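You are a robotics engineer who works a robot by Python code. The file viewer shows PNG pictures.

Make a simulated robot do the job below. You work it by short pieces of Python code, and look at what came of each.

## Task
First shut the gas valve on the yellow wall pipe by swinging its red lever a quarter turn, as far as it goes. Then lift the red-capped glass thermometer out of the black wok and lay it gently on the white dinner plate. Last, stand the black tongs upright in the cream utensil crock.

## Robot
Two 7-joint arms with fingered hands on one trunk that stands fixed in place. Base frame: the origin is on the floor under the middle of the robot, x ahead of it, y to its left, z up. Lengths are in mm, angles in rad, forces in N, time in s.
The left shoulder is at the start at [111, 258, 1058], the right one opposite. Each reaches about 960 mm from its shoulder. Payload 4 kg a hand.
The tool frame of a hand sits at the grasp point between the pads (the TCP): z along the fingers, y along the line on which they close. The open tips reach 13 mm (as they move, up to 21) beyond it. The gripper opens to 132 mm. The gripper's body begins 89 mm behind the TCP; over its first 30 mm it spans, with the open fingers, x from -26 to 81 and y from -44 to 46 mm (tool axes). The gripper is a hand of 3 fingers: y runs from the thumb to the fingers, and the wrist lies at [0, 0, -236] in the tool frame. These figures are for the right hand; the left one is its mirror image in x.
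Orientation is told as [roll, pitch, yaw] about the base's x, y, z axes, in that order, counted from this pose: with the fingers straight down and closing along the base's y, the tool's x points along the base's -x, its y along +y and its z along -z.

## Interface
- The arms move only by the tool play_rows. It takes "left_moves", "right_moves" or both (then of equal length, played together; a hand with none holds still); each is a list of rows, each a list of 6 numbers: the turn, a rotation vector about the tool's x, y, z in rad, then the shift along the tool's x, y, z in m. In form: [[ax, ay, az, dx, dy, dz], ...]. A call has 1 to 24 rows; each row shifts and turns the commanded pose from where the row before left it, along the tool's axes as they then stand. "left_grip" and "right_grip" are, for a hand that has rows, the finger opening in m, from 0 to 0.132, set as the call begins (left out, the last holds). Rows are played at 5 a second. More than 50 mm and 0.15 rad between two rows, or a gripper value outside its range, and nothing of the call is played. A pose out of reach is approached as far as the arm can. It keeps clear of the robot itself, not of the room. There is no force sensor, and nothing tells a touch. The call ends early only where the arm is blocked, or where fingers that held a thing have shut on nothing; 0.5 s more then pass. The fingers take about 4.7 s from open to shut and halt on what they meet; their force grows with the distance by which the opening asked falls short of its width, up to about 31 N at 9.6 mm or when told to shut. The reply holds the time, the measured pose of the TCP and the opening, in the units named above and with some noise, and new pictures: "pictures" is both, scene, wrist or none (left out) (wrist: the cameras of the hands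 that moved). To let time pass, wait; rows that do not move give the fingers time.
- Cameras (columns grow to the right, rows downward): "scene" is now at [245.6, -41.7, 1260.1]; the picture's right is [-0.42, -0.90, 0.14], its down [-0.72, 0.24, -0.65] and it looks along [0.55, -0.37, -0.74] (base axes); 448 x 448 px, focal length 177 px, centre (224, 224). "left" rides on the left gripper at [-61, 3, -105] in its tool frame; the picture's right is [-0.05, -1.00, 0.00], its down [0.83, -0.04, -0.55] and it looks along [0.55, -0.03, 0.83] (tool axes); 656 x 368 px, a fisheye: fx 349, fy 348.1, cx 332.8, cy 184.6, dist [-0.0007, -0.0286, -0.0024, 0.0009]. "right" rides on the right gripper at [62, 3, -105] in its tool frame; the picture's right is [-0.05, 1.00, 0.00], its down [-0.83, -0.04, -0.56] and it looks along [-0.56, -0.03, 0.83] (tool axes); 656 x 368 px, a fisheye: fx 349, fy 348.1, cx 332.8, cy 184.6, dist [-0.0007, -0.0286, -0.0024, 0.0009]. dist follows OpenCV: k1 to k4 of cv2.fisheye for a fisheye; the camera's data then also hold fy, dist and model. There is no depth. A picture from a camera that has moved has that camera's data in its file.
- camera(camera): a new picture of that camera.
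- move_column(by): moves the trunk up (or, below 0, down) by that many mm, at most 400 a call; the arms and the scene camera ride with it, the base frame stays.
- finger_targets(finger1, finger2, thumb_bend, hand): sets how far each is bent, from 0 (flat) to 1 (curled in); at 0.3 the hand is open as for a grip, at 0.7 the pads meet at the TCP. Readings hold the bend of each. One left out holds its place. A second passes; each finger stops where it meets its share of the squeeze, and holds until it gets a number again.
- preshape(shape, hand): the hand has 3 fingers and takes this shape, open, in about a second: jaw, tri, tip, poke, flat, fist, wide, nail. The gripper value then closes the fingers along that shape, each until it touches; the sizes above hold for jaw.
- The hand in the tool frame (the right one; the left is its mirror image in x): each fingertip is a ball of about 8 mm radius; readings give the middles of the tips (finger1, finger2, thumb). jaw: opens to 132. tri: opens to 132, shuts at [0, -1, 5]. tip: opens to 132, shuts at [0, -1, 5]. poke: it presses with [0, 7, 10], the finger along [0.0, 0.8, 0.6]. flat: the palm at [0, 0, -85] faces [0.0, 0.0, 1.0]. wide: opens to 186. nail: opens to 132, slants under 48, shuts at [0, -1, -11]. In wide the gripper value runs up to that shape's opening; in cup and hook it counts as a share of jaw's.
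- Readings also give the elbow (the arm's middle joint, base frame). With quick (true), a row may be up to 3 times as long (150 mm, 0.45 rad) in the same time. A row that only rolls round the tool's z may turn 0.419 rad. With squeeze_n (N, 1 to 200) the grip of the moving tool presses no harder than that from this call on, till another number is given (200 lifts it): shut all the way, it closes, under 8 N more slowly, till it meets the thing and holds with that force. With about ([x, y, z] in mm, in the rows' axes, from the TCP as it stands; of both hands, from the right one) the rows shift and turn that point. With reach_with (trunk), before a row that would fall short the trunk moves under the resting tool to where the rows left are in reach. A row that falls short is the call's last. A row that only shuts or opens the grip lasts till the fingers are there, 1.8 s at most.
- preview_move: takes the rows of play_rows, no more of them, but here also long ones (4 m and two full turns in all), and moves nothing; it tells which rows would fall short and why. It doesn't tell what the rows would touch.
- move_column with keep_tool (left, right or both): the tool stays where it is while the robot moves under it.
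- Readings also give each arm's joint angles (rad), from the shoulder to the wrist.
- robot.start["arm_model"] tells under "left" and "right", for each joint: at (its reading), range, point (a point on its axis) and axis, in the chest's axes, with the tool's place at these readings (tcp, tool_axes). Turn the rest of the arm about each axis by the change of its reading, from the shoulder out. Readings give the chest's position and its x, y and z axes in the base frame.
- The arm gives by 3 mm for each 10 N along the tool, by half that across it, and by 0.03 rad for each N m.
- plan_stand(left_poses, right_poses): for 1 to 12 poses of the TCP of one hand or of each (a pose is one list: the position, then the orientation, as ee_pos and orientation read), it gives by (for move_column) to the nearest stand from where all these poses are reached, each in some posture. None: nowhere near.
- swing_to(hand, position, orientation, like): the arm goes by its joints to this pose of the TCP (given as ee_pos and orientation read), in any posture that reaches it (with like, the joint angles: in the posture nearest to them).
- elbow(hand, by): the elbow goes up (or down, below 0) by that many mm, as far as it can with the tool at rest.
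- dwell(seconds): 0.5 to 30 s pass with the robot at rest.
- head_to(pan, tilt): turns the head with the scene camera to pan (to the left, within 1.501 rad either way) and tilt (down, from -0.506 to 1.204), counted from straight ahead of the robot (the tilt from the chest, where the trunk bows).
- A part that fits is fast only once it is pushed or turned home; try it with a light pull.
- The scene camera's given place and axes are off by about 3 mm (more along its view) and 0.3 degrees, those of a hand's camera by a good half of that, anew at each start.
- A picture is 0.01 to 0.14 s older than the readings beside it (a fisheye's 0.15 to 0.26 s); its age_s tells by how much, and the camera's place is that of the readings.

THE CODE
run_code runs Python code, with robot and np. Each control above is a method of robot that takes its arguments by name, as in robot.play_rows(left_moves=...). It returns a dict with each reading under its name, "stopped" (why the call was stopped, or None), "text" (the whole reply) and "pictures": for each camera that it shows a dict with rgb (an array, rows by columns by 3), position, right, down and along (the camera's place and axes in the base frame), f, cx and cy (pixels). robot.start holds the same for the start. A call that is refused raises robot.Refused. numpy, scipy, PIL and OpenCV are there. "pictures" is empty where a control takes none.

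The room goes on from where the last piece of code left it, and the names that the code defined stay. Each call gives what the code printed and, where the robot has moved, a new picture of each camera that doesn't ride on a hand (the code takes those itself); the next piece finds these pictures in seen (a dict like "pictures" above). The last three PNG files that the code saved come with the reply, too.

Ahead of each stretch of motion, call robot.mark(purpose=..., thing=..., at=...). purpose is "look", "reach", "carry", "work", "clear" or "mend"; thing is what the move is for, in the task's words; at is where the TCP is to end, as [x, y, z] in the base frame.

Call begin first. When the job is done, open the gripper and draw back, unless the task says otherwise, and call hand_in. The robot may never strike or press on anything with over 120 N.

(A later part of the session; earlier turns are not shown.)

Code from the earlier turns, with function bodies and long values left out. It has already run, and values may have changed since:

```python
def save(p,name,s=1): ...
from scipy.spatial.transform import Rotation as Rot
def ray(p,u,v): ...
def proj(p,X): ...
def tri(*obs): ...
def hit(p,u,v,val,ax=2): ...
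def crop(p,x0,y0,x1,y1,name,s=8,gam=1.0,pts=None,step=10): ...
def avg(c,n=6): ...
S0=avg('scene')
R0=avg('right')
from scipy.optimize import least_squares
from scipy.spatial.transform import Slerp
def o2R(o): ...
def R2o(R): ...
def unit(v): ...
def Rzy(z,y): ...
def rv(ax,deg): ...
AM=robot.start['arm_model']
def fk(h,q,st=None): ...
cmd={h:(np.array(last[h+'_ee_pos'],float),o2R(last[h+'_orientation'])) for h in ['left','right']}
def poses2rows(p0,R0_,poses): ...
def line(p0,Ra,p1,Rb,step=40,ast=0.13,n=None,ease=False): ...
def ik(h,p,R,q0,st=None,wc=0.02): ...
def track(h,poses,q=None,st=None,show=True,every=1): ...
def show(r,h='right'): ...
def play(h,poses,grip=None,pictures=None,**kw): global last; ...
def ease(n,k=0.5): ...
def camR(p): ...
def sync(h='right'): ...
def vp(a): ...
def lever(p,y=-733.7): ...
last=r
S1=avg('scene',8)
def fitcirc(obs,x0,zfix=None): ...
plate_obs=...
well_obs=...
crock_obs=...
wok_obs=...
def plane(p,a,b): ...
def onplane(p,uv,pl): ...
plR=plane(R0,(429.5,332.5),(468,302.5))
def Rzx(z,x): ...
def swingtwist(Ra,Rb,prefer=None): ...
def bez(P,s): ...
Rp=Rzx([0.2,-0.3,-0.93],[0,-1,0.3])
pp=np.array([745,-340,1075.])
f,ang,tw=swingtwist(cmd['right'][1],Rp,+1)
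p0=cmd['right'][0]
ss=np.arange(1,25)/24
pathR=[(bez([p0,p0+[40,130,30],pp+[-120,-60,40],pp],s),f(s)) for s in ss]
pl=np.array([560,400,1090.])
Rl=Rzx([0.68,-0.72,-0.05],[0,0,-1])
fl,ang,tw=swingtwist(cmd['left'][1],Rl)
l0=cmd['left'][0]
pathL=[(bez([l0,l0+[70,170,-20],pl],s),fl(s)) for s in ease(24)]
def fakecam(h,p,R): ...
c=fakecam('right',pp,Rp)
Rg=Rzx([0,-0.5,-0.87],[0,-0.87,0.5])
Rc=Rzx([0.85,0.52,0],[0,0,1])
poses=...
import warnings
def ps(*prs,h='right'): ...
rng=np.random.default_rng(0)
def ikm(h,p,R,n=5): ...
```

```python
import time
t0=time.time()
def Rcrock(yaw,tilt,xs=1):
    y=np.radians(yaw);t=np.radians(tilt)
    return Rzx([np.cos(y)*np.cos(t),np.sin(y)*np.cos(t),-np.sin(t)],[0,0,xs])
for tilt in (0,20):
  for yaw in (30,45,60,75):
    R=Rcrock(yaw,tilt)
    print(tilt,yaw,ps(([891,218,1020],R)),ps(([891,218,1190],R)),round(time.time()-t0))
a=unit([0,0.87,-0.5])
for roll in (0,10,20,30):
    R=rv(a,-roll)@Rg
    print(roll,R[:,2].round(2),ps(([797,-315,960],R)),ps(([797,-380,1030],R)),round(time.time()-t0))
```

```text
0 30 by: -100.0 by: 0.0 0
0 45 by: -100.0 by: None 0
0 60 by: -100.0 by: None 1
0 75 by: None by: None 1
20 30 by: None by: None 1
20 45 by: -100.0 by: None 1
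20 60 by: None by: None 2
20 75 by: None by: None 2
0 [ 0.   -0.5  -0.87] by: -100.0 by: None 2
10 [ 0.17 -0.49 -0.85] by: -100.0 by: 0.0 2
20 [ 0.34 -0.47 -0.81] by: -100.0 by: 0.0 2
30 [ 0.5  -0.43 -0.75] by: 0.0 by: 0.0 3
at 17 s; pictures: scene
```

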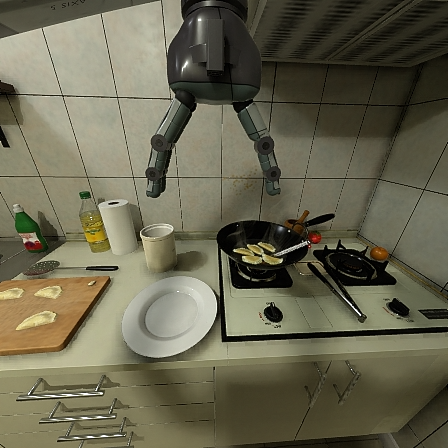

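```python
def prev(poses,h='right'):
    return robot.preview_move(**{h+'_moves':poses2rows(*cmd[h],[(np.array(p,float),R) for p,R in poses])})['text'].split('\n')[0]
base=pathR[5::6]
for roll in (0,10,20):
    R=rv(a,-roll)@Rg; Rpl=rv([1,0,0],30)@R
    print(roll,prev(base+[([797,-300,1000],R),([797,-315,960],R),([797,-380,1030],R),([750,-300,1080],Rpl),([652,60,1000],Rpl),([652,70,845],Rpl)]))
Rt=Rzx([0,0,-1],[-1,0,0])
for xs in (1,-1):
  for yaw,tilt in ((20,0),(30,0),(45,0),(35,15)):
    R=Rcrock(yaw,tilt,xs)
    f2,ang,tw=swingtwist(Rt,R,-1)
    seq=[([650,-428,900],Rt)]+[(bez([[650,-428,900],[650,-400,1200],[891,218,1200]],s),f2(s)) for s in (.25,.5,.75,1)]+[([891,218,z],R) for z in (1150,1100,1060,1020)]
    print(xs,yaw,tilt,round(tw),prev(base+seq))
```

```text
0 right hand would fall short: row 5, 6, 7, 8, 9, 10 (row 5: joint 2 at its end (1 is at the shoulder); short by 91.0 mm and 0.262 rad; another posture of the arm reaches the last pose; with reach_with the robot looks for a place from which the rows are in reach)
10 right hand would fall short: row 5, 6, 7, 8, 9, 10 (row 5: joint 2 at its end (1 is at the shoulder); short by 84.0 mm and 0.175 rad; another posture of the arm reaches the last pose; with reach_with the robot looks for a place from which the rows are in reach)
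20 right hand would fall short: row 5, 6, 9, 10 (row 5: joint 2 at its end (1 is at the shoulder); short by 59.0 mm and 0.14 rad; another posture of the arm reaches the last pose; with reach_with the robot looks for a place from which the rows are in reach)
1 20 0 -200 right hand would fall short: row 9, 10, 11, 12, 13 (row 9: joint 2 at its end (1 is at the shoulder); short by 280.0 mm and 0.925 rad; another posture of the arm reaches the last pose; with reach_with the robot looks for a place from which the rows are in reach)
1 30 0 -210 right hand would fall short: row 9, 10, 11, 12, 13 (row 9: joint 2 at its end (1 is at the shoulder); short by 258.0 mm and 0.89 rad; another posture of the arm reaches the last pose; with reach_with the robot looks for a place from which the rows are in reach)
1 45 0 -225 right hand would fall short: row 9, 10, 11, 12, 13 (row 9: joint 2 at its end (1 is at the shoulder); short by 238.0 mm and 0.855 rad; another posture of the arm reaches the last pose; with reach_with the robot looks for a place from which the rows are in reach)
1 35 15 -215 right hand would fall short: row 9, 10, 11, 12, 13 (row 9: joint 2 at its end (1 is at the shoulder); short by 291.0 mm and 0.995 rad; another posture of the arm reaches the last pose; with reach_with the robot looks for a place from which the rows are in reach)
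-1 20 0 -20 right hand would fall short: row 9, 10, 11, 12, 13 (row 9: joint 2 at its end (1 is at the shoulder); short by 283.0 mm and 0.384 rad; another posture of the arm reaches the last pose; with reach_with the robot looks for a place from which the rows are in reach)
-1 30 0 -30 right hand would fall short: row 9, 10, 11, 12, 13 (row 9: joint 2 at its end (1 is at the shoulder); short by 260.0 mm and 0.367 rad; another posture of the arm reaches the last pose; with reach_with the robot looks for a place from which the rows are in reach)
-1 45 0 -45 right hand would fall short: row 9, 10, 11, 12, 13 (row 9: joint 2 at its end (1 is at the shoulder); short by 243.0 mm and 0.367 rad; another posture of the arm reaches the last pose; with reach_with the robot looks for a place from which the rows are in reach)
-1 35 15 -35 right hand would fall short: row 8, 9, 10, 11, 12, 13 (row 8: joint 2 at its end (1 is at the shoulder); short by 6.0 mm and 0.017 rad; another posture of the arm reaches the last pose; with reach_with the robot looks for a place from which the rows are in reach)
at 17 s; pictures: scene
```

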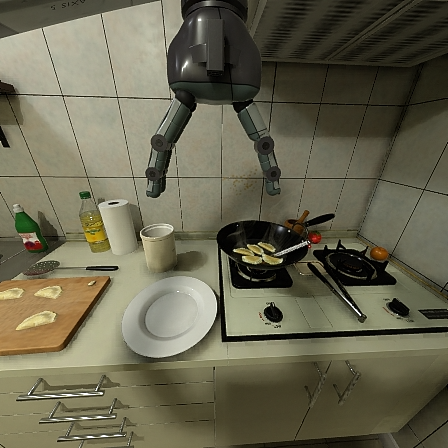

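```python
def handpts(p,R):
    L=np.array([[0,0,13],[0,40,5],[0,-40,5],[0,65,-40],[0,-65,-40],[81,0,-105],[81,0,-160],[-30,0,-105],[0,0,-236]])
    return p+L@R.T
def simswing(qa,qb,h='right',n=10,pr=True):
    out=[]
    for s in np.linspace(0,1,n+1):
        p,R,J=fk(h,np.array(qa)*(1-s)+np.array(qb)*s); H=handpts(p,R); out.append(p)
        if pr: print(round(s,1),p.round(),R[:,2].round(2),'elb',J[3].round(),'miny',H[:,1].min().round(),'minz',H[:,2].min().round())
    return np.array(out)
qnow=np.array(last['right_joint angles'])
for seed in ([2.4,0.55,-2.0,1,-1.45,1.7,0.25],[2.0,0.45,-1.3,1,-2.0,1.8,0.3],[1.6,0.3,-0.7,1,-2.5,1.9,0.3]):
    qb,e=ik('right',pp,Rp,seed); print(qb.round(2),e)
    simswing(qnow,qb)
```

```text
[ 2.49  0.59 -1.98  0.98 -1.49  1.7   0.25] 0.0004377107043464591
0.0 [ 403. -677. 1061.] [-0. -1.  0.] elb [ 125. -494. 1305.] miny -690.0 minz 979.0
0.1 [ 364. -719. 1008.] [-0.18 -0.95 -0.25] elb [  85. -537. 1253.] miny -734.0 minz 962.0
0.2 [ 355. -728.  937.] [-0.26 -0.82 -0.5 ] elb [  69. -570. 1191.] miny -754.0 minz 912.0
0.3 [ 379. -708.  868.] [-0.26 -0.65 -0.71] elb [  80. -591. 1129.] miny -742.0 minz 841.0
0.4 [ 429. -665.  817.] [-0.22 -0.47 -0.85] elb [ 115. -599. 1078.] miny -703.0 minz 793.0
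0.5 [ 494. -608.  794.] [-0.17 -0.32 -0.93] elb [ 167. -595. 1047.] miny -652.0 minz 775.0
0.6 [ 563. -544.  800.] [-0.11 -0.22 -0.97] elb [ 227. -580. 1039.] miny -588.0 minz 786.0
0.7 [ 627. -481.  835.] [-0.06 -0.17 -0.98] elb [ 285. -553. 1057.] miny -520.0 minz 822.0
0.8 [ 681. -425.  894.] [ 0.   -0.17 -0.99] elb [ 332. -517. 1097.] miny -474.0 minz 881.0
0.9 [ 721. -378.  974.] [ 0.09 -0.22 -0.97] elb [ 361. -473. 1154.] miny -430.0 minz 962.0
1.0 [ 745. -340. 1075.] [ 0.2  -0.3  -0.93] elb [ 365. -423. 1218.] miny -386.0 minz 1063.0
[ 2.18  0.62 -1.34  1.   -1.97  1.94  0.22] 0.00167396799519569
0.0 [ 403. -677. 1061.] [-0. -1.  0.] elb [ 125. -494. 1305.] miny -690.0 minz 979.0
0.1 [ 382. -715. 1030.] [-0.14 -0.97 -0.19] elb [  91. -535. 1257.] miny -728.0 minz 977.0
0.2 [ 379. -733.  984.] [-0.22 -0.89 -0.4 ] elb [  78. -567. 1199.] miny -756.0 minz 955.0
0.3 [ 399. -731.  933.] [-0.23 -0.78 -0.59] elb [  86. -589. 1141.] miny -760.0 minz 901.0
0.4 [ 441. -709.  891.] [-0.19 -0.65 -0.74] elb [ 115. -598. 1089.] miny -741.0 minz 860.0
0.5 [ 499. -668.  866.] [-0.13 -0.52 -0.84] elb [ 160. -596. 1051.] miny -701.0 minz 841.0
0.6 [ 565. -614.  864.] [-0.07 -0.41 -0.91] elb [ 215. -583. 1033.] miny -644.0 minz 845.0
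0.7 [ 629. -550.  887.] [-0.01 -0.33 -0.95] elb [ 274. -559. 1035.] miny -576.0 minz 874.0
0.8 [ 684. -480.  933.] [ 0.06 -0.28 -0.96] elb [ 327. -524. 1058.] miny -520.0 minz 921.0
0.9 [ 724. -409.  997.] [ 0.12 -0.27 -0.95] elb [ 368. -481. 1098.] miny -456.0 minz 985.0
1.0 [ 745. -340. 1075.] [ 0.2  -0.3  -0.93] elb [ 392. -431. 1151.] miny -386.0 minz 1063.0
[ 2.08  0.6  -1.15  1.01 -2.13  2.01  0.18] 0.01071746992085929
0.0 [ 403. -677. 1061.] [-0. -1.  0.] elb [ 125. -494. 1305.] miny -690.0 minz 979.0
0.1 [ 387. -713. 1036.] [-0.13 -0.98 -0.17] elb [  93. -535. 1257.] miny -726.0 minz 981.0
0.2 [ 387. -733.  996.] [-0.2  -0.91 -0.36] elb [  81. -567. 1200.] miny -753.0 minz 966.0
0.3 [ 407. -734.  951.] [-0.21 -0.81 -0.55] elb [  89. -589. 1142.] miny -761.0 minz 918.0
0.4 [ 447. -716.  912.] [-0.18 -0.69 -0.7 ] elb [ 118. -598. 1090.] miny -747.0 minz 880.0
0.5 [ 503. -680.  888.] [-0.12 -0.57 -0.81] elb [ 162. -596. 1050.] miny -711.0 minz 861.0
0.6 [ 566. -628.  884.] [-0.06 -0.46 -0.89] elb [ 216. -582. 1029.] miny -657.0 minz 864.0
0.7 [ 629. -565.  903.] [ 0.01 -0.37 -0.93] elb [ 274. -557. 1027.] miny -589.0 minz 890.0
0.8 [ 684. -493.  945.] [ 0.07 -0.32 -0.95] elb [ 329. -522. 1045.] miny -529.0 minz 932.0
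0.9 [ 724. -417. 1004.] [ 0.13 -0.29 -0.95] elb [ 373. -478. 1081.] miny -461.0 minz 991.0
1.0 [ 745. -340. 1075.] [ 0.2  -0.3  -0.93] elb [ 401. -427. 1130.] miny -386.0 minz 1063.0
at 17 s; pictures: none, as the robot has not moved
```

```python
# fast fk
def mkfk(h,st):
    m=AM[h]; Pn=np.array(m['point']);A=np.array([unit(v) for v in m['axis']]);at=np.array(m['at'])
    K=np.array([[[0,-a[2],a[1]],[a[2],0,-a[0]],[-a[1],a[0],0]] for a in A]);K2=K@K
    C=np.array(st['chest axes']).T;c=np.array(st['chest position']);T=np.array(m['tcp']);TA=np.array(m['tool_axes']).T;I=np.eye(3)
    def f(q):
        d=np.asarray(q)-at; Rs=I+np.sin(d)[:,None,None]*K+(1-np.cos(d))[:,None,None]*K2
        R=C;t=c;pts=np.empty((7,3))
        for i in range(7):
            pts[i]=R@Pn[i]+t; R=R@Rs[i]; t=pts[i]-R@Pn[i]
        return R@T+t,R@TA,pts
    return f
FK={h:mkfk(h,last) for h in ('left','right')}
def fk(h,q,st=None): return FK[h](q)
lo,hi=np.array(AM['right']['range']).T
res=[]
t0=time.time()
ends=[]
for pe_,ze in (([745,-340,1075],[0.2,-0.3,-0.93]),([720,-350,1120],[0.3,-0.3,-0.9]),([680,-380,1100],[0.5,-0.3,-0.8])):
    Re_=Rzx(ze,[0,-1,0.3])
    for seed in ([2.7,0.55,-2.4,1,-1.2,1.7,0.25],[2.4,0.55,-2.0,1,-1.45,1.7,0.25],[2.0,0.45,-1.3,1,-2.0,1.8,0.3],[1.6,0.3,-0.7,1,-2.5,1.9,0.3],[1.2,0.3,-0.3,1,-2.7,1.9,0.3]):
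        qb,e=ik('right',np.array(pe_,float),Re_,seed)
        if e<1: ends.append((pe_,qb))
for pa in ([430,-560,1080],[450,-480,1100],[500,-520,1120],[520,-430,1100],[450,-400,1080]):
  for za in ([0,-.7,-.7],[0.1,-.3,-.95],[0.5,-.6,-.6],[.6,-.2,-.8]):
    Ra=Rzx(za,[1,-0.5,0]); fa,_,_=swingtwist(cmd['right'][1],Ra,+1)
    qa=track('right',[(p0+(pa-p0)*s,fa(s)) for s in np.linspace(.125,1,8)],show=False)
    for pe_,qb in ends:
        T=simswing(qa,qb,pr=False); L=np.linalg.norm(np.diff(T,axis=0),axis=1).sum()+np.linalg.norm(pa-p0)+np.linalg.norm(pe_-pp)
        res.append((round(L),round(T[:,2].min()),round(T[:,1].min()),pa,za,pe_,qa.round(2),qb.round(2)))
res.sort(key=lambda r:r[0])
for r_ in res[:10]: print(r_)
print(time.time()-t0)
```

```text
(535, 1075, -560, [430, -560, 1080], [0.6, -0.2, -0.8], [680, -380, 1100], array([ 1.62,  2.19, -0.82,  2.05, -1.36,  1.31, -1.08]), array([ 1.79,  0.89, -0.72,  1.61, -2.27,  2.01,  0.23]))
(535, 1075, -560, [430, -560, 1080], [0.6, -0.2, -0.8], [680, -380, 1100], array([ 1.62,  2.19, -0.82,  2.05, -1.36,  1.31, -1.08]), array([ 1.78,  0.89, -0.72,  1.61, -2.27,  2.01,  0.23]))
(538, 1077, -525, [500, -520, 1120], [0.6, -0.2, -0.8], [680, -380, 1100], array([ 1.28,  1.92, -0.39,  1.92, -1.47,  1.46, -0.9 ]), array([ 1.79,  0.89, -0.72,  1.61, -2.27,  2.01,  0.23]))
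(538, 1077, -525, [500, -520, 1120], [0.6, -0.2, -0.8], [680, -380, 1100], array([ 1.28,  1.92, -0.39,  1.92, -1.47,  1.46, -0.9 ]), array([ 1.78,  0.89, -0.72,  1.61, -2.27,  2.01,  0.23]))
(539, 1080, -562, [430, -560, 1080], [0.5, -0.6, -0.6], [680, -380, 1100], array([ 1.43,  2.16, -0.59,  2.28, -1.82,  1.45, -1.06]), array([ 1.79,  0.89, -0.72,  1.61, -2.27,  2.01,  0.23]))
(539, 1080, -562, [430, -560, 1080], [0.5, -0.6, -0.6], [680, -380, 1100], array([ 1.43,  2.16, -0.59,  2.28, -1.82,  1.45, -1.06]), array([ 1.78,  0.89, -0.72,  1.61, -2.27,  2.01,  0.23]))
(539, 1054, -560, [430, -560, 1080], [0.6, -0.2, -0.8], [680, -380, 1100], array([ 1.62,  2.19, -0.82,  2.05, -1.36,  1.31, -1.08]), array([ 2.14,  1.  , -1.22,  1.59, -2.  ,  1.82,  0.35]))
(541, 1059, -562, [430, -560, 1080], [0.5, -0.6, -0.6], [680, -380, 1100], array([ 1.43,  2.16, -0.59,  2.28, -1.82,  1.45, -1.06]), array([ 2.14,  1.  , -1.22,  1.59, -2.  ,  1.82,  0.35]))
(544, 1063, -525, [500, -520, 1120], [0.6, -0.2, -0.8], [680, -380, 1100], array([ 1.28,  1.92, -0.39,  1.92, -1.47,  1.46, -0.9 ]), array([ 2.14,  1.  , -1.22,  1.59, -2.  ,  1.82,  0.35]))
(554, 1031, -560, [430, -560, 1080], [0.6, -0.2, -0.8], [680, -380, 1100], array([ 1.62,  2.19, -0.82,  2.05, -1.36,  1.31, -1.08]), array([ 2.64,  0.99, -1.89,  1.57, -1.72,  1.58,  0.42]))
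2.933135986328125
at 17 s; pictures: none, as the robot has not moved
```

```python
from scipy.interpolate import CubicSpline
from scipy.spatial.transform import RotationSpline
def spline(keys,ts,n,k=0.0):
    cs=CubicSpline(ts,np.array([np.array(p,float) for p,R in keys]),bc_type='natural'); rs=RotationSpline(ts,Rot.from_matrix([R for p,R in keys]))
    return [(cs(t),rs(t).as_matrix()) for t in ts[0]+ease(n,k)*(ts[-1]-ts[0])]
def resample(h,dense,step=35,ast=0.14,start=None):
    P_=[start or cmd[h]]+dense
    d=[max(np.linalg.norm(b[0]-a[0])/step,Rot.from_matrix(a[1].T@b[1]).magnitude()/ast) for a,b in zip(P_[:-1],P_[1:])]
    c=np.r_[0,np.cumsum(np.array(d)+1e-9)]; n=int(np.ceil(c[-1]+0.9))
    w=np.ones(n); w[0]=w[-1]=0.55; u=np.cumsum(w)/w.sum()*c[-1]; u[-1]=c[-1]
    sl=Slerp(c,Rot.from_matrix([R for p,R in P_])); X=np.array([p for p,R in P_])
    return [(np.array([np.interp(t,c,X[:,i]) for i in range(3)]),sl(t).as_matrix()) for t in u]
cands={}
for pa,za in (([445,-560,1080],[0.55,-0.45,-0.7]),([470,-540,1085],[0.55,-0.45,-0.7]),([480,-530,1080],[0.45,-0.4,-0.8]),([445,-560,1080],[0.65,-0.3,-0.7])):
    Ra=Rzx(za,[1,0,0])
    pth=resample('right',spline([cmd['right'],(pa,Ra),(pp,Rp)],[0,.45,1],60),ast=0.148)
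    qq=track('right',pth,show=False); print(len(pth),qq.round(2)); cands[len(cands)]=pth
    R=rv(a,-10)@Rg; Rpl=rv([1,0,0],30)@R
    print(prev(pth[::-1][::2][::-1]+[([797,-300,1000],R),([797,-315,960],R),([797,-380,1030],R),([750,-300,1080],Rpl),([652,60,1000],Rpl),([652,70,845],Rpl)]))
```

```text
28 [-0.62  2.57  1.1   0.98 -1.44  1.68  0.25]
every row is in reach
28 [-0.62  2.57  1.1   0.98 -1.44  1.68  0.25]
every row is in reach
27 [-0.62  2.57  1.1   0.98 -1.44  1.68  0.25]
right hand would fall short: row 15, 16, 17, 18, 19, 20 (row 15: joint 2 at its end (1 is at the shoulder); short by 89.0 mm and 0.192 rad; another posture of the arm reaches the last pose; with reach_with the robot looks for a place from which the rows are in reach)
29 [ 2.19  0.62 -1.36  1.   -1.95  1.93  0.22]
every row is in reach
at 17 s; pictures: scene
```

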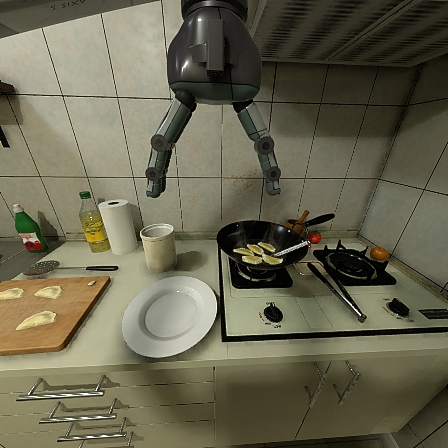

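```python
pth=cands[3]; n=len(pth)
pl=np.array([560,400,1090.]); Rl=Rzx([0.68,-0.72,0.03],[0,0,-1])
fl,ang,tw=swingtwist(cmd['left'][1],Rl); l0=cmd['left'][0]
pathL=[(bez([l0,l0+[70,170,-20],pl],s),fl(s)) for s in ease(n)]
print(min(handpts(p,R)[:,1].min() for p,R in pth))
def play2(pr,pl_,**kw):
    global last
    r=robot.play_rows(right_moves=poses2rows(*cmd['right'],pr),left_moves=poses2rows(*cmd['left'],pl_),**kw); last=r
    cmd['right']=pr[-1];cmd['left']=pl_[-1]; show(r,'right');show(r,'left'); return r
robot.mark(purpose='reach',thing='red-capped glass thermometer',at=[797,-315,960])
r=play2(pth[:11],pathL[:11])
if not r['stopped']:
    r=play2(pth[11:],pathL[11:])
R7=avg('right',6); save(R7,'a.png',2)
L1=avg('left',6); save(L1,'b.png',2)
```

```text
-689.7930801062422
t 20.3 stopped None pos [411.1, -608.7, 1074.4] cmd [ 412.8 -611.  1073.1] w 43.1 rot err deg(base) [-0.05  0.28 -0.4 ]
  q [1.299, 2.21, -0.565, 2.073, -1.653, 1.503, -2.166] elb [-32.9, -541.7, 1182.9] tips [[11.4, 29.1, 4.4], [-11.5, 29.0, 5.3], [-0.2, -29.7, 4.4]] chest [76.7, -1.0, 1068.5]
t 20.3 stopped None pos [528.9, 124.2, 1219.7] cmd [ 530.7  122.5 1217.9] w 131.9 rot err deg(base) [ 0.24 -0.03 -0.02]
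  q [2.599, 0.866, -1.496, 1.658, -1.08, 1.557, -0.906] elb [294.7, 495.7, 1220.3] tips [[-12.7, 74.5, 5.3], [12.6, 73.4, 4.5], [0.3, -74.7, 4.1]] chest [76.7, -1.0, 1068.5]
t 25.4 stopped None pos [745.7, -340.0, 1074.3] cmd [ 745. -340. 1075.] w 43.1 rot err deg(base) [-0.27  0.28 -0.24]
  q [2.22, 0.628, -1.412, 1.007, -1.918, 1.923, 0.23] elb [385.4, -433.7, 1159.2] tips [[11.4, 29.1, 4.4], [-11.5, 29.0, 5.3], [-0.2, -29.7, 4.4]] chest [77.7, -0.1, 1069.1]
t 25.4 stopped None pos [557.4, 401.2, 1090.6] cmd [ 560.  400. 1090.] w 131.9 rot err deg(base) [0.04 0.27 0.34]
  q [2.456, 1.983, -2.08, 2.028, -0.274, 0.721, -3.0] elb [25.7, 578.2, 982.5] tips [[-12.7, 74.5, 5.3], [12.6, 73.4, 4.5], [0.3, -74.7, 4.1]] chest [77.7, -0.1, 1069.1]
at 25 s; pictures: scene, a.png, b.png
```

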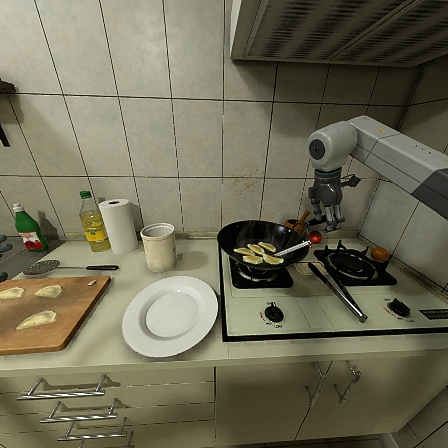

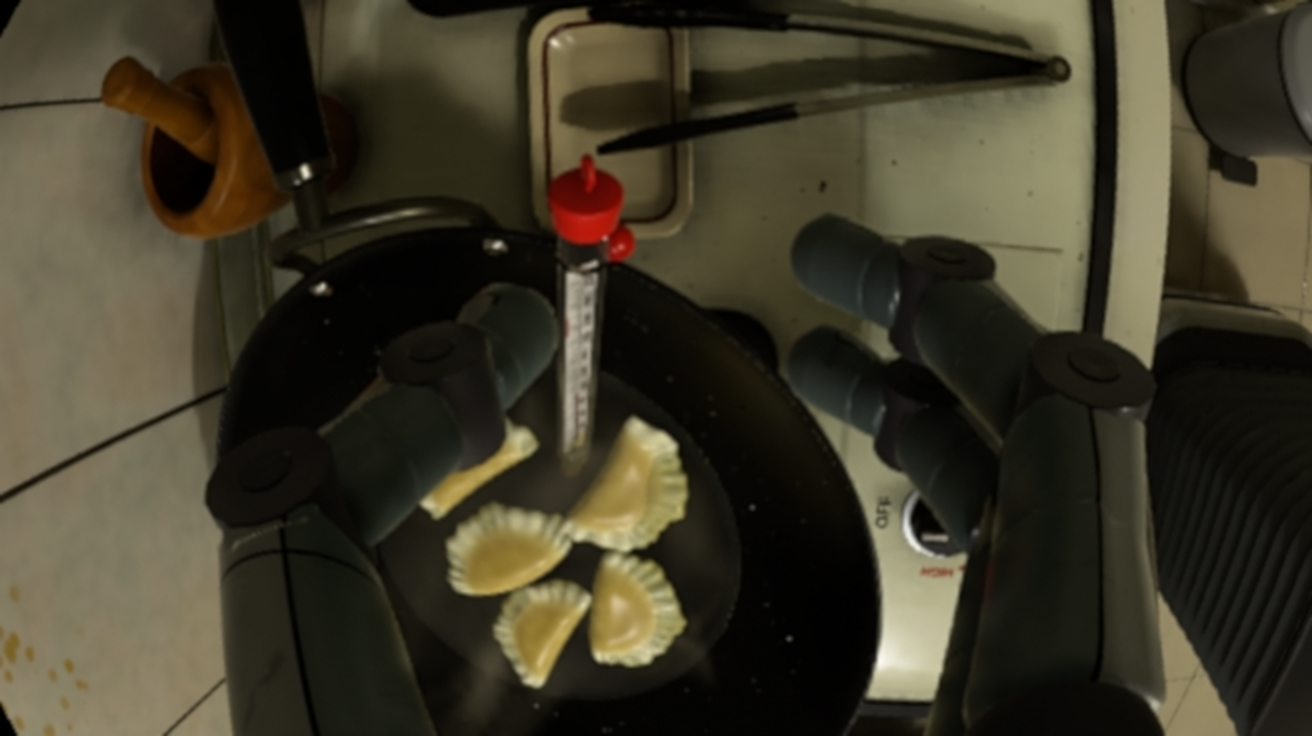

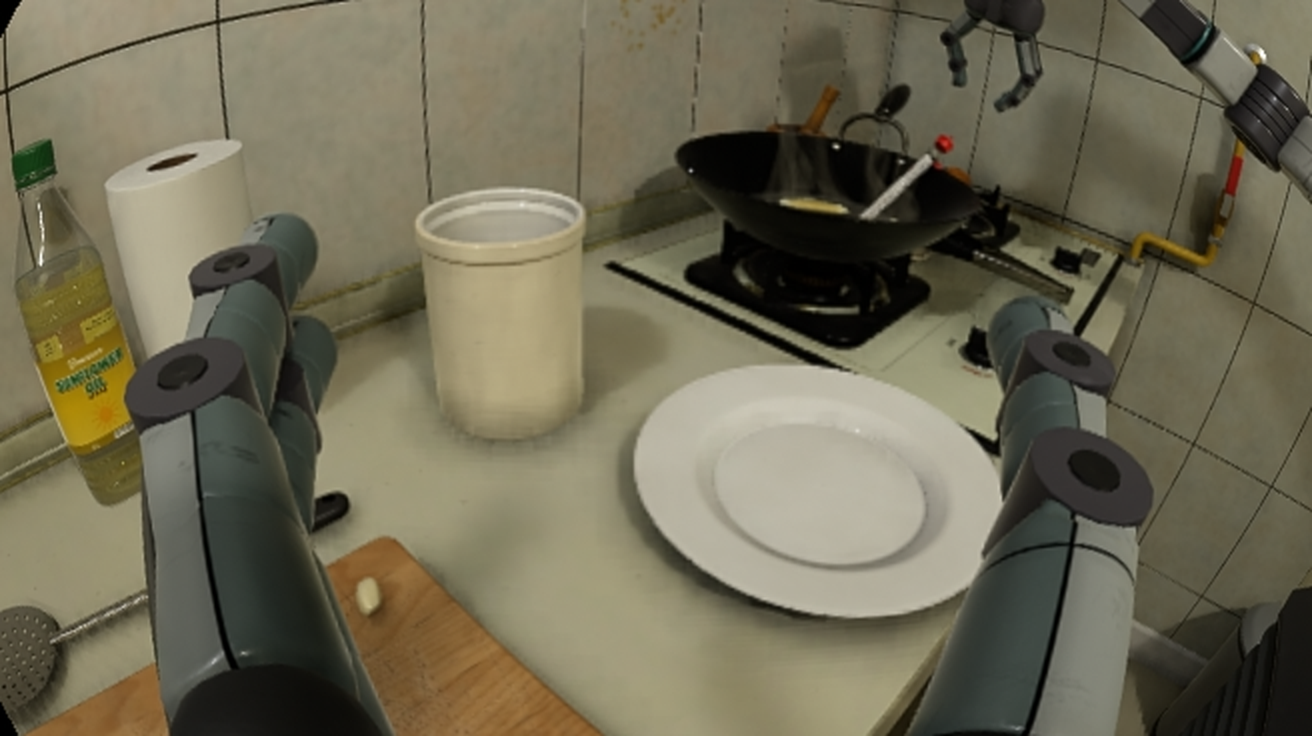

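```python
S2=avg('scene',10)
crop(R7,240,65,360,265,'a.png',7,0.55)
crop(L1,405,55,510,135,'b.png',11,0.65)
crop(S2,255,225,330,275,'c.png',16,0.65)
```

```text
at 25 s; pictures: a.png, b.png, c.png
```

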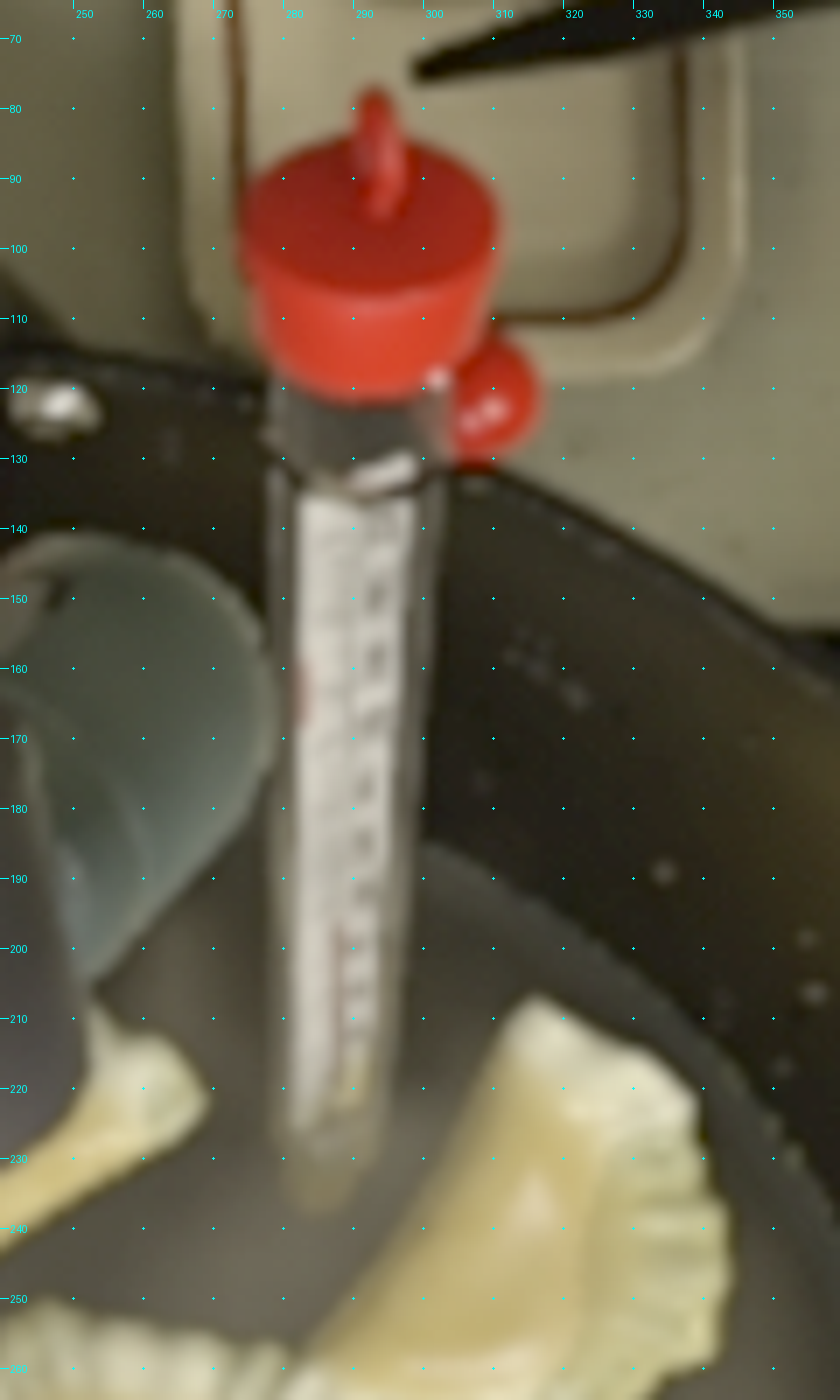

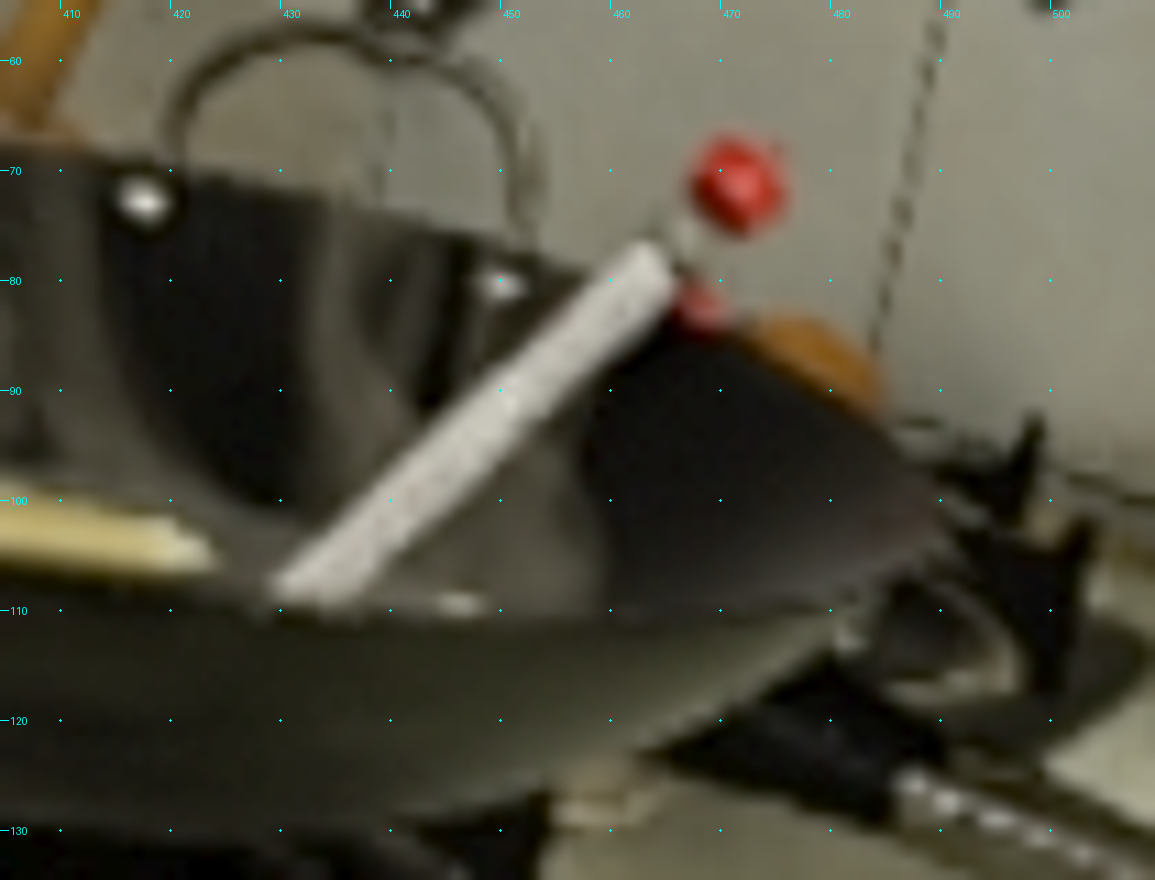

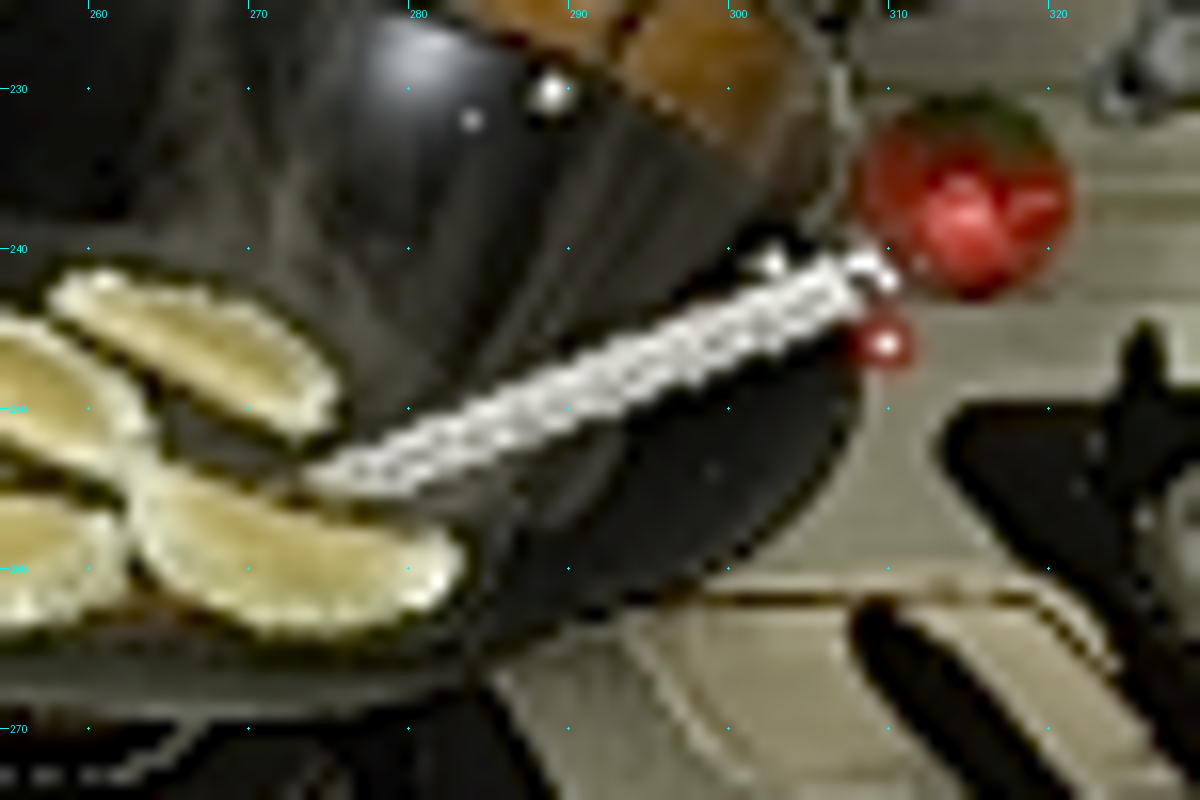

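```python
print('cap',tri((R7,292,103),(R0,419.8,340.5)),tri((R7,292,103),(L1,471.6,71.2)),tri((R7,292,103),(S2,314.7,238.5)))
print('ball',tri((R7,307,121.5),(R0,426,324.7)),tri((R7,307,121.5),(L1,468,83)),tri((R7,307,121.5),(S2,309.6,245.8)))
pl7=plane(R7,(292.3,95),(285.5,232))
print([onplane(S2,uv,pl7) for uv in [(307,242.3),(290,249),(276,254.2)]])
print([onplane(S0,uv,pl7) for uv in [(221,146.6),(205,156),(194,162.5)]])
print([onplane(R0,uv,pl7) for uv in [(430,332.2),(448,318),(466,303.5)]])
print([onplane(L1,uv,pl7) for uv in [(463.5,79),(450,91.5),(434,107)]])
wok_obs2=wok_obs+[(R7,[(240,113.5),(200,116.5),(150,138),(120,176),(330,141.5),(400,200),(430,255),(440,310)]),(L1,[(338,79),(375,65),(430,72),(490,101),(450,110.5),(400,104.5)])]
print('wok',fitcirc(wok_obs2,[850,-190,960,160]))
crop(L1,195,80,305,230,'a.png',8,0.9)
crop(L1,305,170,510,320,'b.png',6,1.5)
```

```text
cap (array([ 790.5, -356.9,  986.1]), [0.3, 0.3]) (array([ 792.5, -356. ,  986.3]), [2.1, 2.1]) (array([ 791.6, -354.1,  990.2]), [3.5, 3.5])
ball (array([ 789.2, -342.3,  957.2]), [0.0, 0.0]) (array([ 791.2, -341.7,  956.9]), [1.9, 1.9]) (array([ 789.9, -340.7,  961.9]), [2.8, 2.8])
[array([ 796.6, -328.9,  974.2]), array([ 812.8, -280.6,  936.2]), array([ 826.8, -236.9,  904.1])]
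[array([ 798.1, -334.7,  968.5]), array([ 815.1, -282.6,  928.8]), array([ 827.5, -245. ,  899.9])]
[array([ 798.3, -335.8,  967.5]), array([ 812.8, -294. ,  933.4]), array([ 829.2, -245.6,  894.6])]
[array([ 799.1, -320.8,  968.6]), array([ 812.3, -281.5,  937.5]), array([ 827.8, -239.6,  900.3])]
wok (array([ 851.1, -179.5,  959.4,  169.1]), np.float64(2.35), np.float64(0.99))
at 25 s; pictures: a.png, b.png
```

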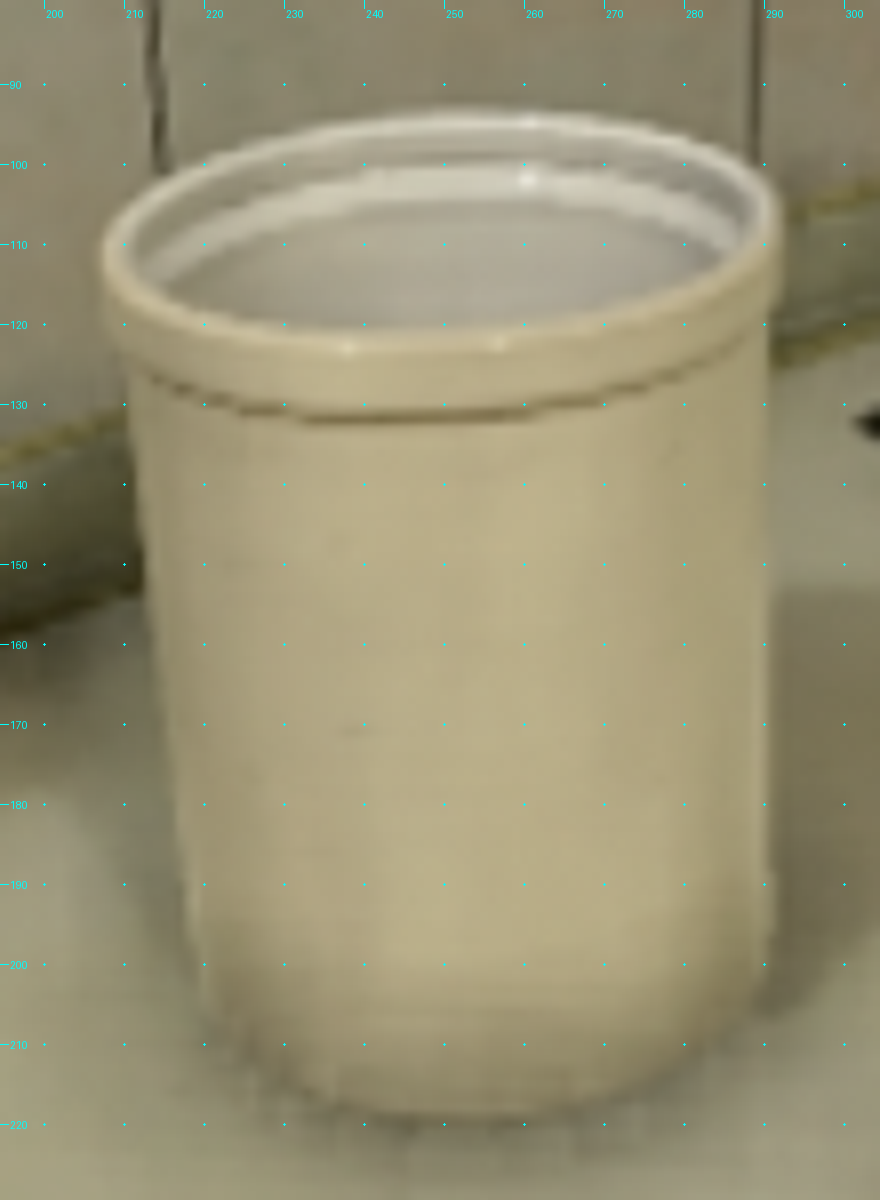

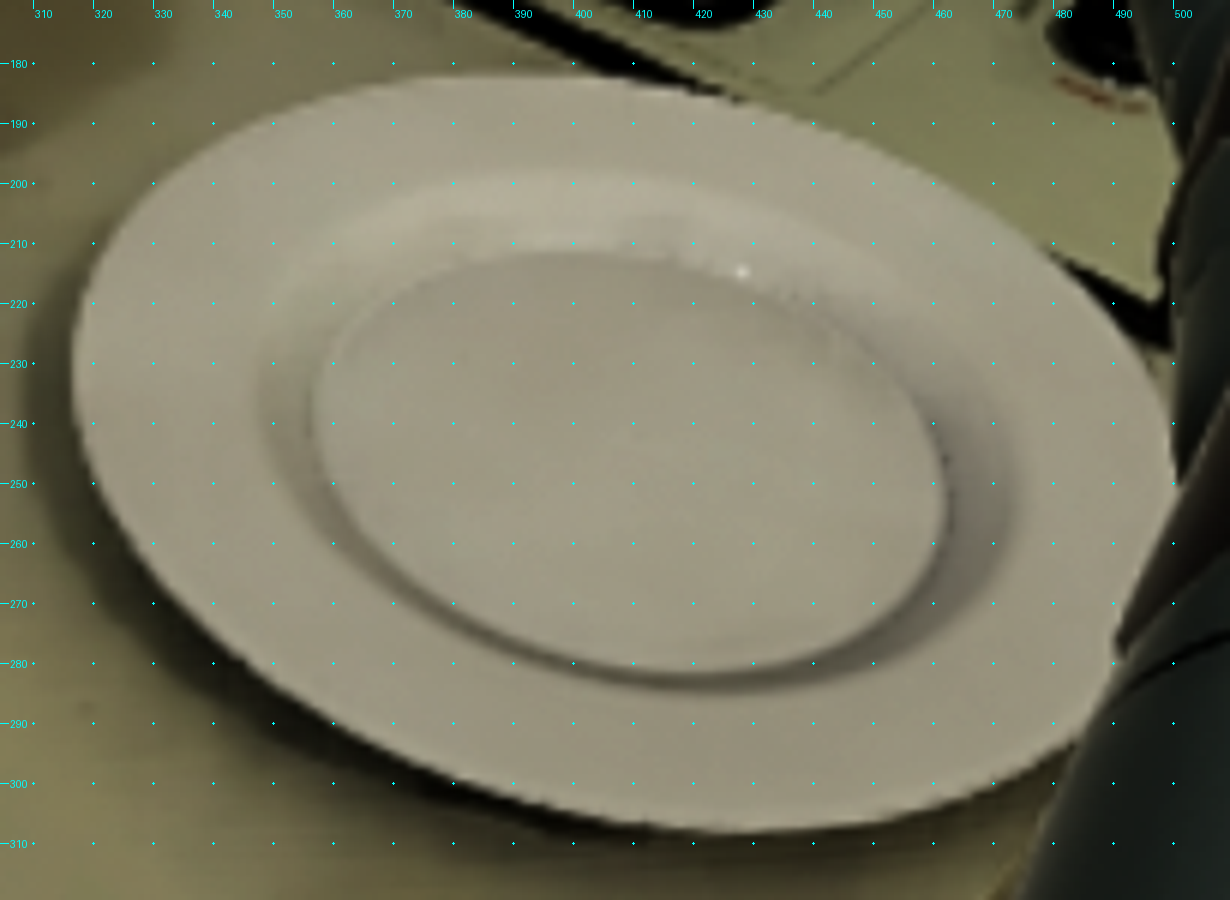

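```python
C0=np.array([790.5,-356.7,986.2]); ax=unit(np.array([828.5,-245,897.])-C0); print(ax)
def onaxis(p,uv,C=None,a_=None):
    C=C0 if C is None else C; a_=ax if a_ is None else a_
    o,d=ray(p,*uv); s,t=np.linalg.lstsq(np.c_[a_,-d],o-C,rcond=None)[0]; return round(s,1),round(np.linalg.norm(C+s*a_-o-t*d),1)
for n_,uv in [('loop top',(293,77)),('cap top c',(292.3,95)),('cap side',(274,96)),('cap side',(310.6,96)),('capbot side',(276,110)),('tube',(277.7,140)),('tube',(303,140)),('tube',(277.8,200)),('tube',(297.5,200)),('tube',(278.7,224)),('tube',(294.7,224)),('end',(285.3,238.5))]: print(n_,onaxis(R7,uv))
b=np.array([789.2,-342.3,957.2])-C0; print('ball s',b@ax,'off',b-(b@ax)*ax,np.linalg.norm(b-(b@ax)*ax),'r',np.linalg.norm(b+C0-R7['position'])*9.7/349)
pL=[(L1,[(316.3,230),(390,181.8),(428,308.2),(500,248),(330,199.3),(350,283.5),(460,199.5),(480,294),(380,299),(480,213.5)])]
wL=[(L1,[(356.5,237),(400,211.3),(462,253),(418,281.5),(370,266),(450,274),(440,224),(370,217.5)])]
w2=[(L1,[(346.8,234),(398,197.5),(474.5,253),(421,285.5),(370,270),(450,279.5)]),(S1,[(138.3,319),(163,340.5),(180,285),(203.5,308)]),(S0,[(40,247),(70,265.3),(96,209),(123.5,229)]),(R0,[(637,157.5),(651,175),(630,217)])]
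print('plate',fitcirc(plate_obs+pL,[650,120,840,130]),fitcirc(plate_obs[2:]+pL,[650,120,840,130]))
print('well',fitcirc(well_obs+wL,[650,120,825,70]),fitcirc(well_obs[2:]+wL,[650,120,825,70]))
print('well2',fitcirc(w2,[650,120,825,90]))
cL=[(L1,[(207.3,111),(255,92.8),(292,105),(245,123.3),(220,99.5),(280,96.5),(220,120.7),(275,119)])]
print('crock',fitcirc(crock_obs+cL,[900,200,980,60]),fitcirc(crock_obs[2:]+cL,[900,200,980,60]))
print('hob corner',tri((L1,301,132),(S2,217.5,242)), 'tongs hinge',tri((R7,528.5,34),(R0,366.3,191.2)),'tipL',tri((R7,299,75),(R0,394,293.5)),'tipR',tri((R7,294.5,7),(R0,357.5,296.5)))
print('spot',tri((R7,411.5,93),(R0,425,232.5)))
```

```text
[ 0.25691204  0.75518617 -0.6030672 ]
loop top (np.float64(-20.5), np.float64(0.4))
cap top c (np.float64(-6.4), np.float64(0.0))
cap side (np.float64(-5.6), np.float64(11.0))
cap side (np.float64(-7.2), np.float64(10.9))
capbot side (np.float64(6.4), np.float64(9.6))
tube (np.float64(35.4), np.float64(8.2))
tube (np.float64(33.9), np.float64(9.2))
tube (np.float64(115.7), np.float64(7.8))
tube (np.float64(114.0), np.float64(9.5))
tube (np.float64(162.3), np.float64(7.0))
tube (np.float64(160.6), np.float64(8.9))
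end (np.float64(197.1), np.float64(0.0))
ball s 28.029644105339504 off [ -8.50115296  -6.76759963 -12.09624094] 16.260044628721218 r 6.769665819224715
plate (array([650.7, 123.8, 840.3, 135.7]), np.float64(2.05), np.float64(0.83)) (array([650.5, 122.7, 839.5, 136.2]), np.float64(1.58), np.float64(0.8))
well (array([649. , 126. , 822.7,  77.7]), np.float64(1.61), np.float64(0.78)) (array([648.4, 126.2, 822.7,  77.8]), np.float64(1.5), np.float64(0.73))
well2 (array([650. , 123. , 834.1,  94.6]), np.float64(1.36), np.float64(0.77))
crock (array([892.3, 217.7, 978.6,  62.5]), np.float64(1.55), np.float64(0.66)) (array([892.2, 217.9, 978.8,  62.6]), np.float64(1.5), np.float64(0.75))
hob corner (array([1041.3,  -15.6,  826.8]), [4.8, 4.8]) tongs hinge (array([ 595.8, -434.8,  840.2]), [0.4, 0.4]) tipL (array([ 827.3, -380. ,  854.5]), [1.1, 1.1]) tipR (array([ 833.1, -450.6,  852.3]), [0.2, 0.2])
spot (array([ 710.6, -345.8,  819.6]), [17.9, 17.9])
at 25 s; pictures: none, as the robot has not moved
```

```python
WC=np.array([851.,-179.5]); 
def wokz(r,D=88): Rs=(168**2+D*D)/(2*D); return 959.5-D+Rs-np.sqrt(Rs**2-r*r)
pts=[[WC[0]+r*np.cos(t),WC[1]+r*np.sin(t),wokz(r)] for r in (168,150,130,110,90,70) for t in np.linspace(0.3,3.9,25)]
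crop(L1,325,55,505,150,'a.png',7,0.6,pts=pts,step=20)
# oil surface circle gives a point of the profile
oil=[(R7,[(302,185.5),(330,202.5),(357,238),(370,285),(360,318),(325,344),(290,350),(250,345),(215,322),(192,280)]),(S0,[(146,162),(175,147.7),(203.5,165),(155,151.7),(195,153.5)])]
print('oil',fitcirc(oil,[851,-180,897,90]))
dn=unit(np.array([0,0,-1.])-ax*(-ax[2]))
def Rth(roll): return rv(ax,-roll)@Rzx(dn,-ax)
for roll in (0,5,10,15,20):
    R=Rth(roll); G=C0+70*ax-R@[0,-1,3]
    print(roll,G.round(),R[:,2].round(2),prev([(G-50*R[:,2],R),(G,R),(G+[-10,-20,70],R)])[:130],'|',prev([(G,R)])[:130],ps((G,R)),ps((G-40*R[:,2],R)))
```

```text
oil (array([ 851.5, -180.3,  900.8,  106.5]), np.float64(3.62), np.float64(1.77))
0 [ 808. -302.  946.] [-0.19 -0.57 -0.8 ] right hand would fall short: row 1, 2, 3 (row 1: joint 4 at its end (1 is at the shoulder); short by 47.0 mm and 0.192 rad; no cle | right hand would fall short: row 1 (row 1: the arm is stretched; short by 38.0 mm and 0.14 rad; the last pose is in reach with the by: None by: None
5 [ 808. -302.  946.] [-0.11 -0.6  -0.79] right hand would fall short: row 1, 2, 3 (row 1: the arm is stretched; short by 32.0 mm and 0.122 rad; the last pose is in reach w | right hand would fall short: row 1 (row 1: the arm is stretched; short by 22.0 mm and 0.07 rad; the last pose is in reach with the by: None by: None
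10 [ 808. -302.  946.] [-0.03 -0.62 -0.79] right hand would fall short: row 1 (row 1: the arm is stretched; short by 11.0 mm and 0.035 rad; another posture of the arm reache | every row is in reach by: -100.0 by: None
15 [ 807. -302.  946.] [ 0.06 -0.63 -0.77] every row is in reach | every row is in reach by: -100.0 by: -100.0
20 [ 807. -302.  946.] [ 0.14 -0.65 -0.75] every row is in reach | every row is in reach by: -100.0 by: -100.0
at 25 s; pictures: scene, a.png
```

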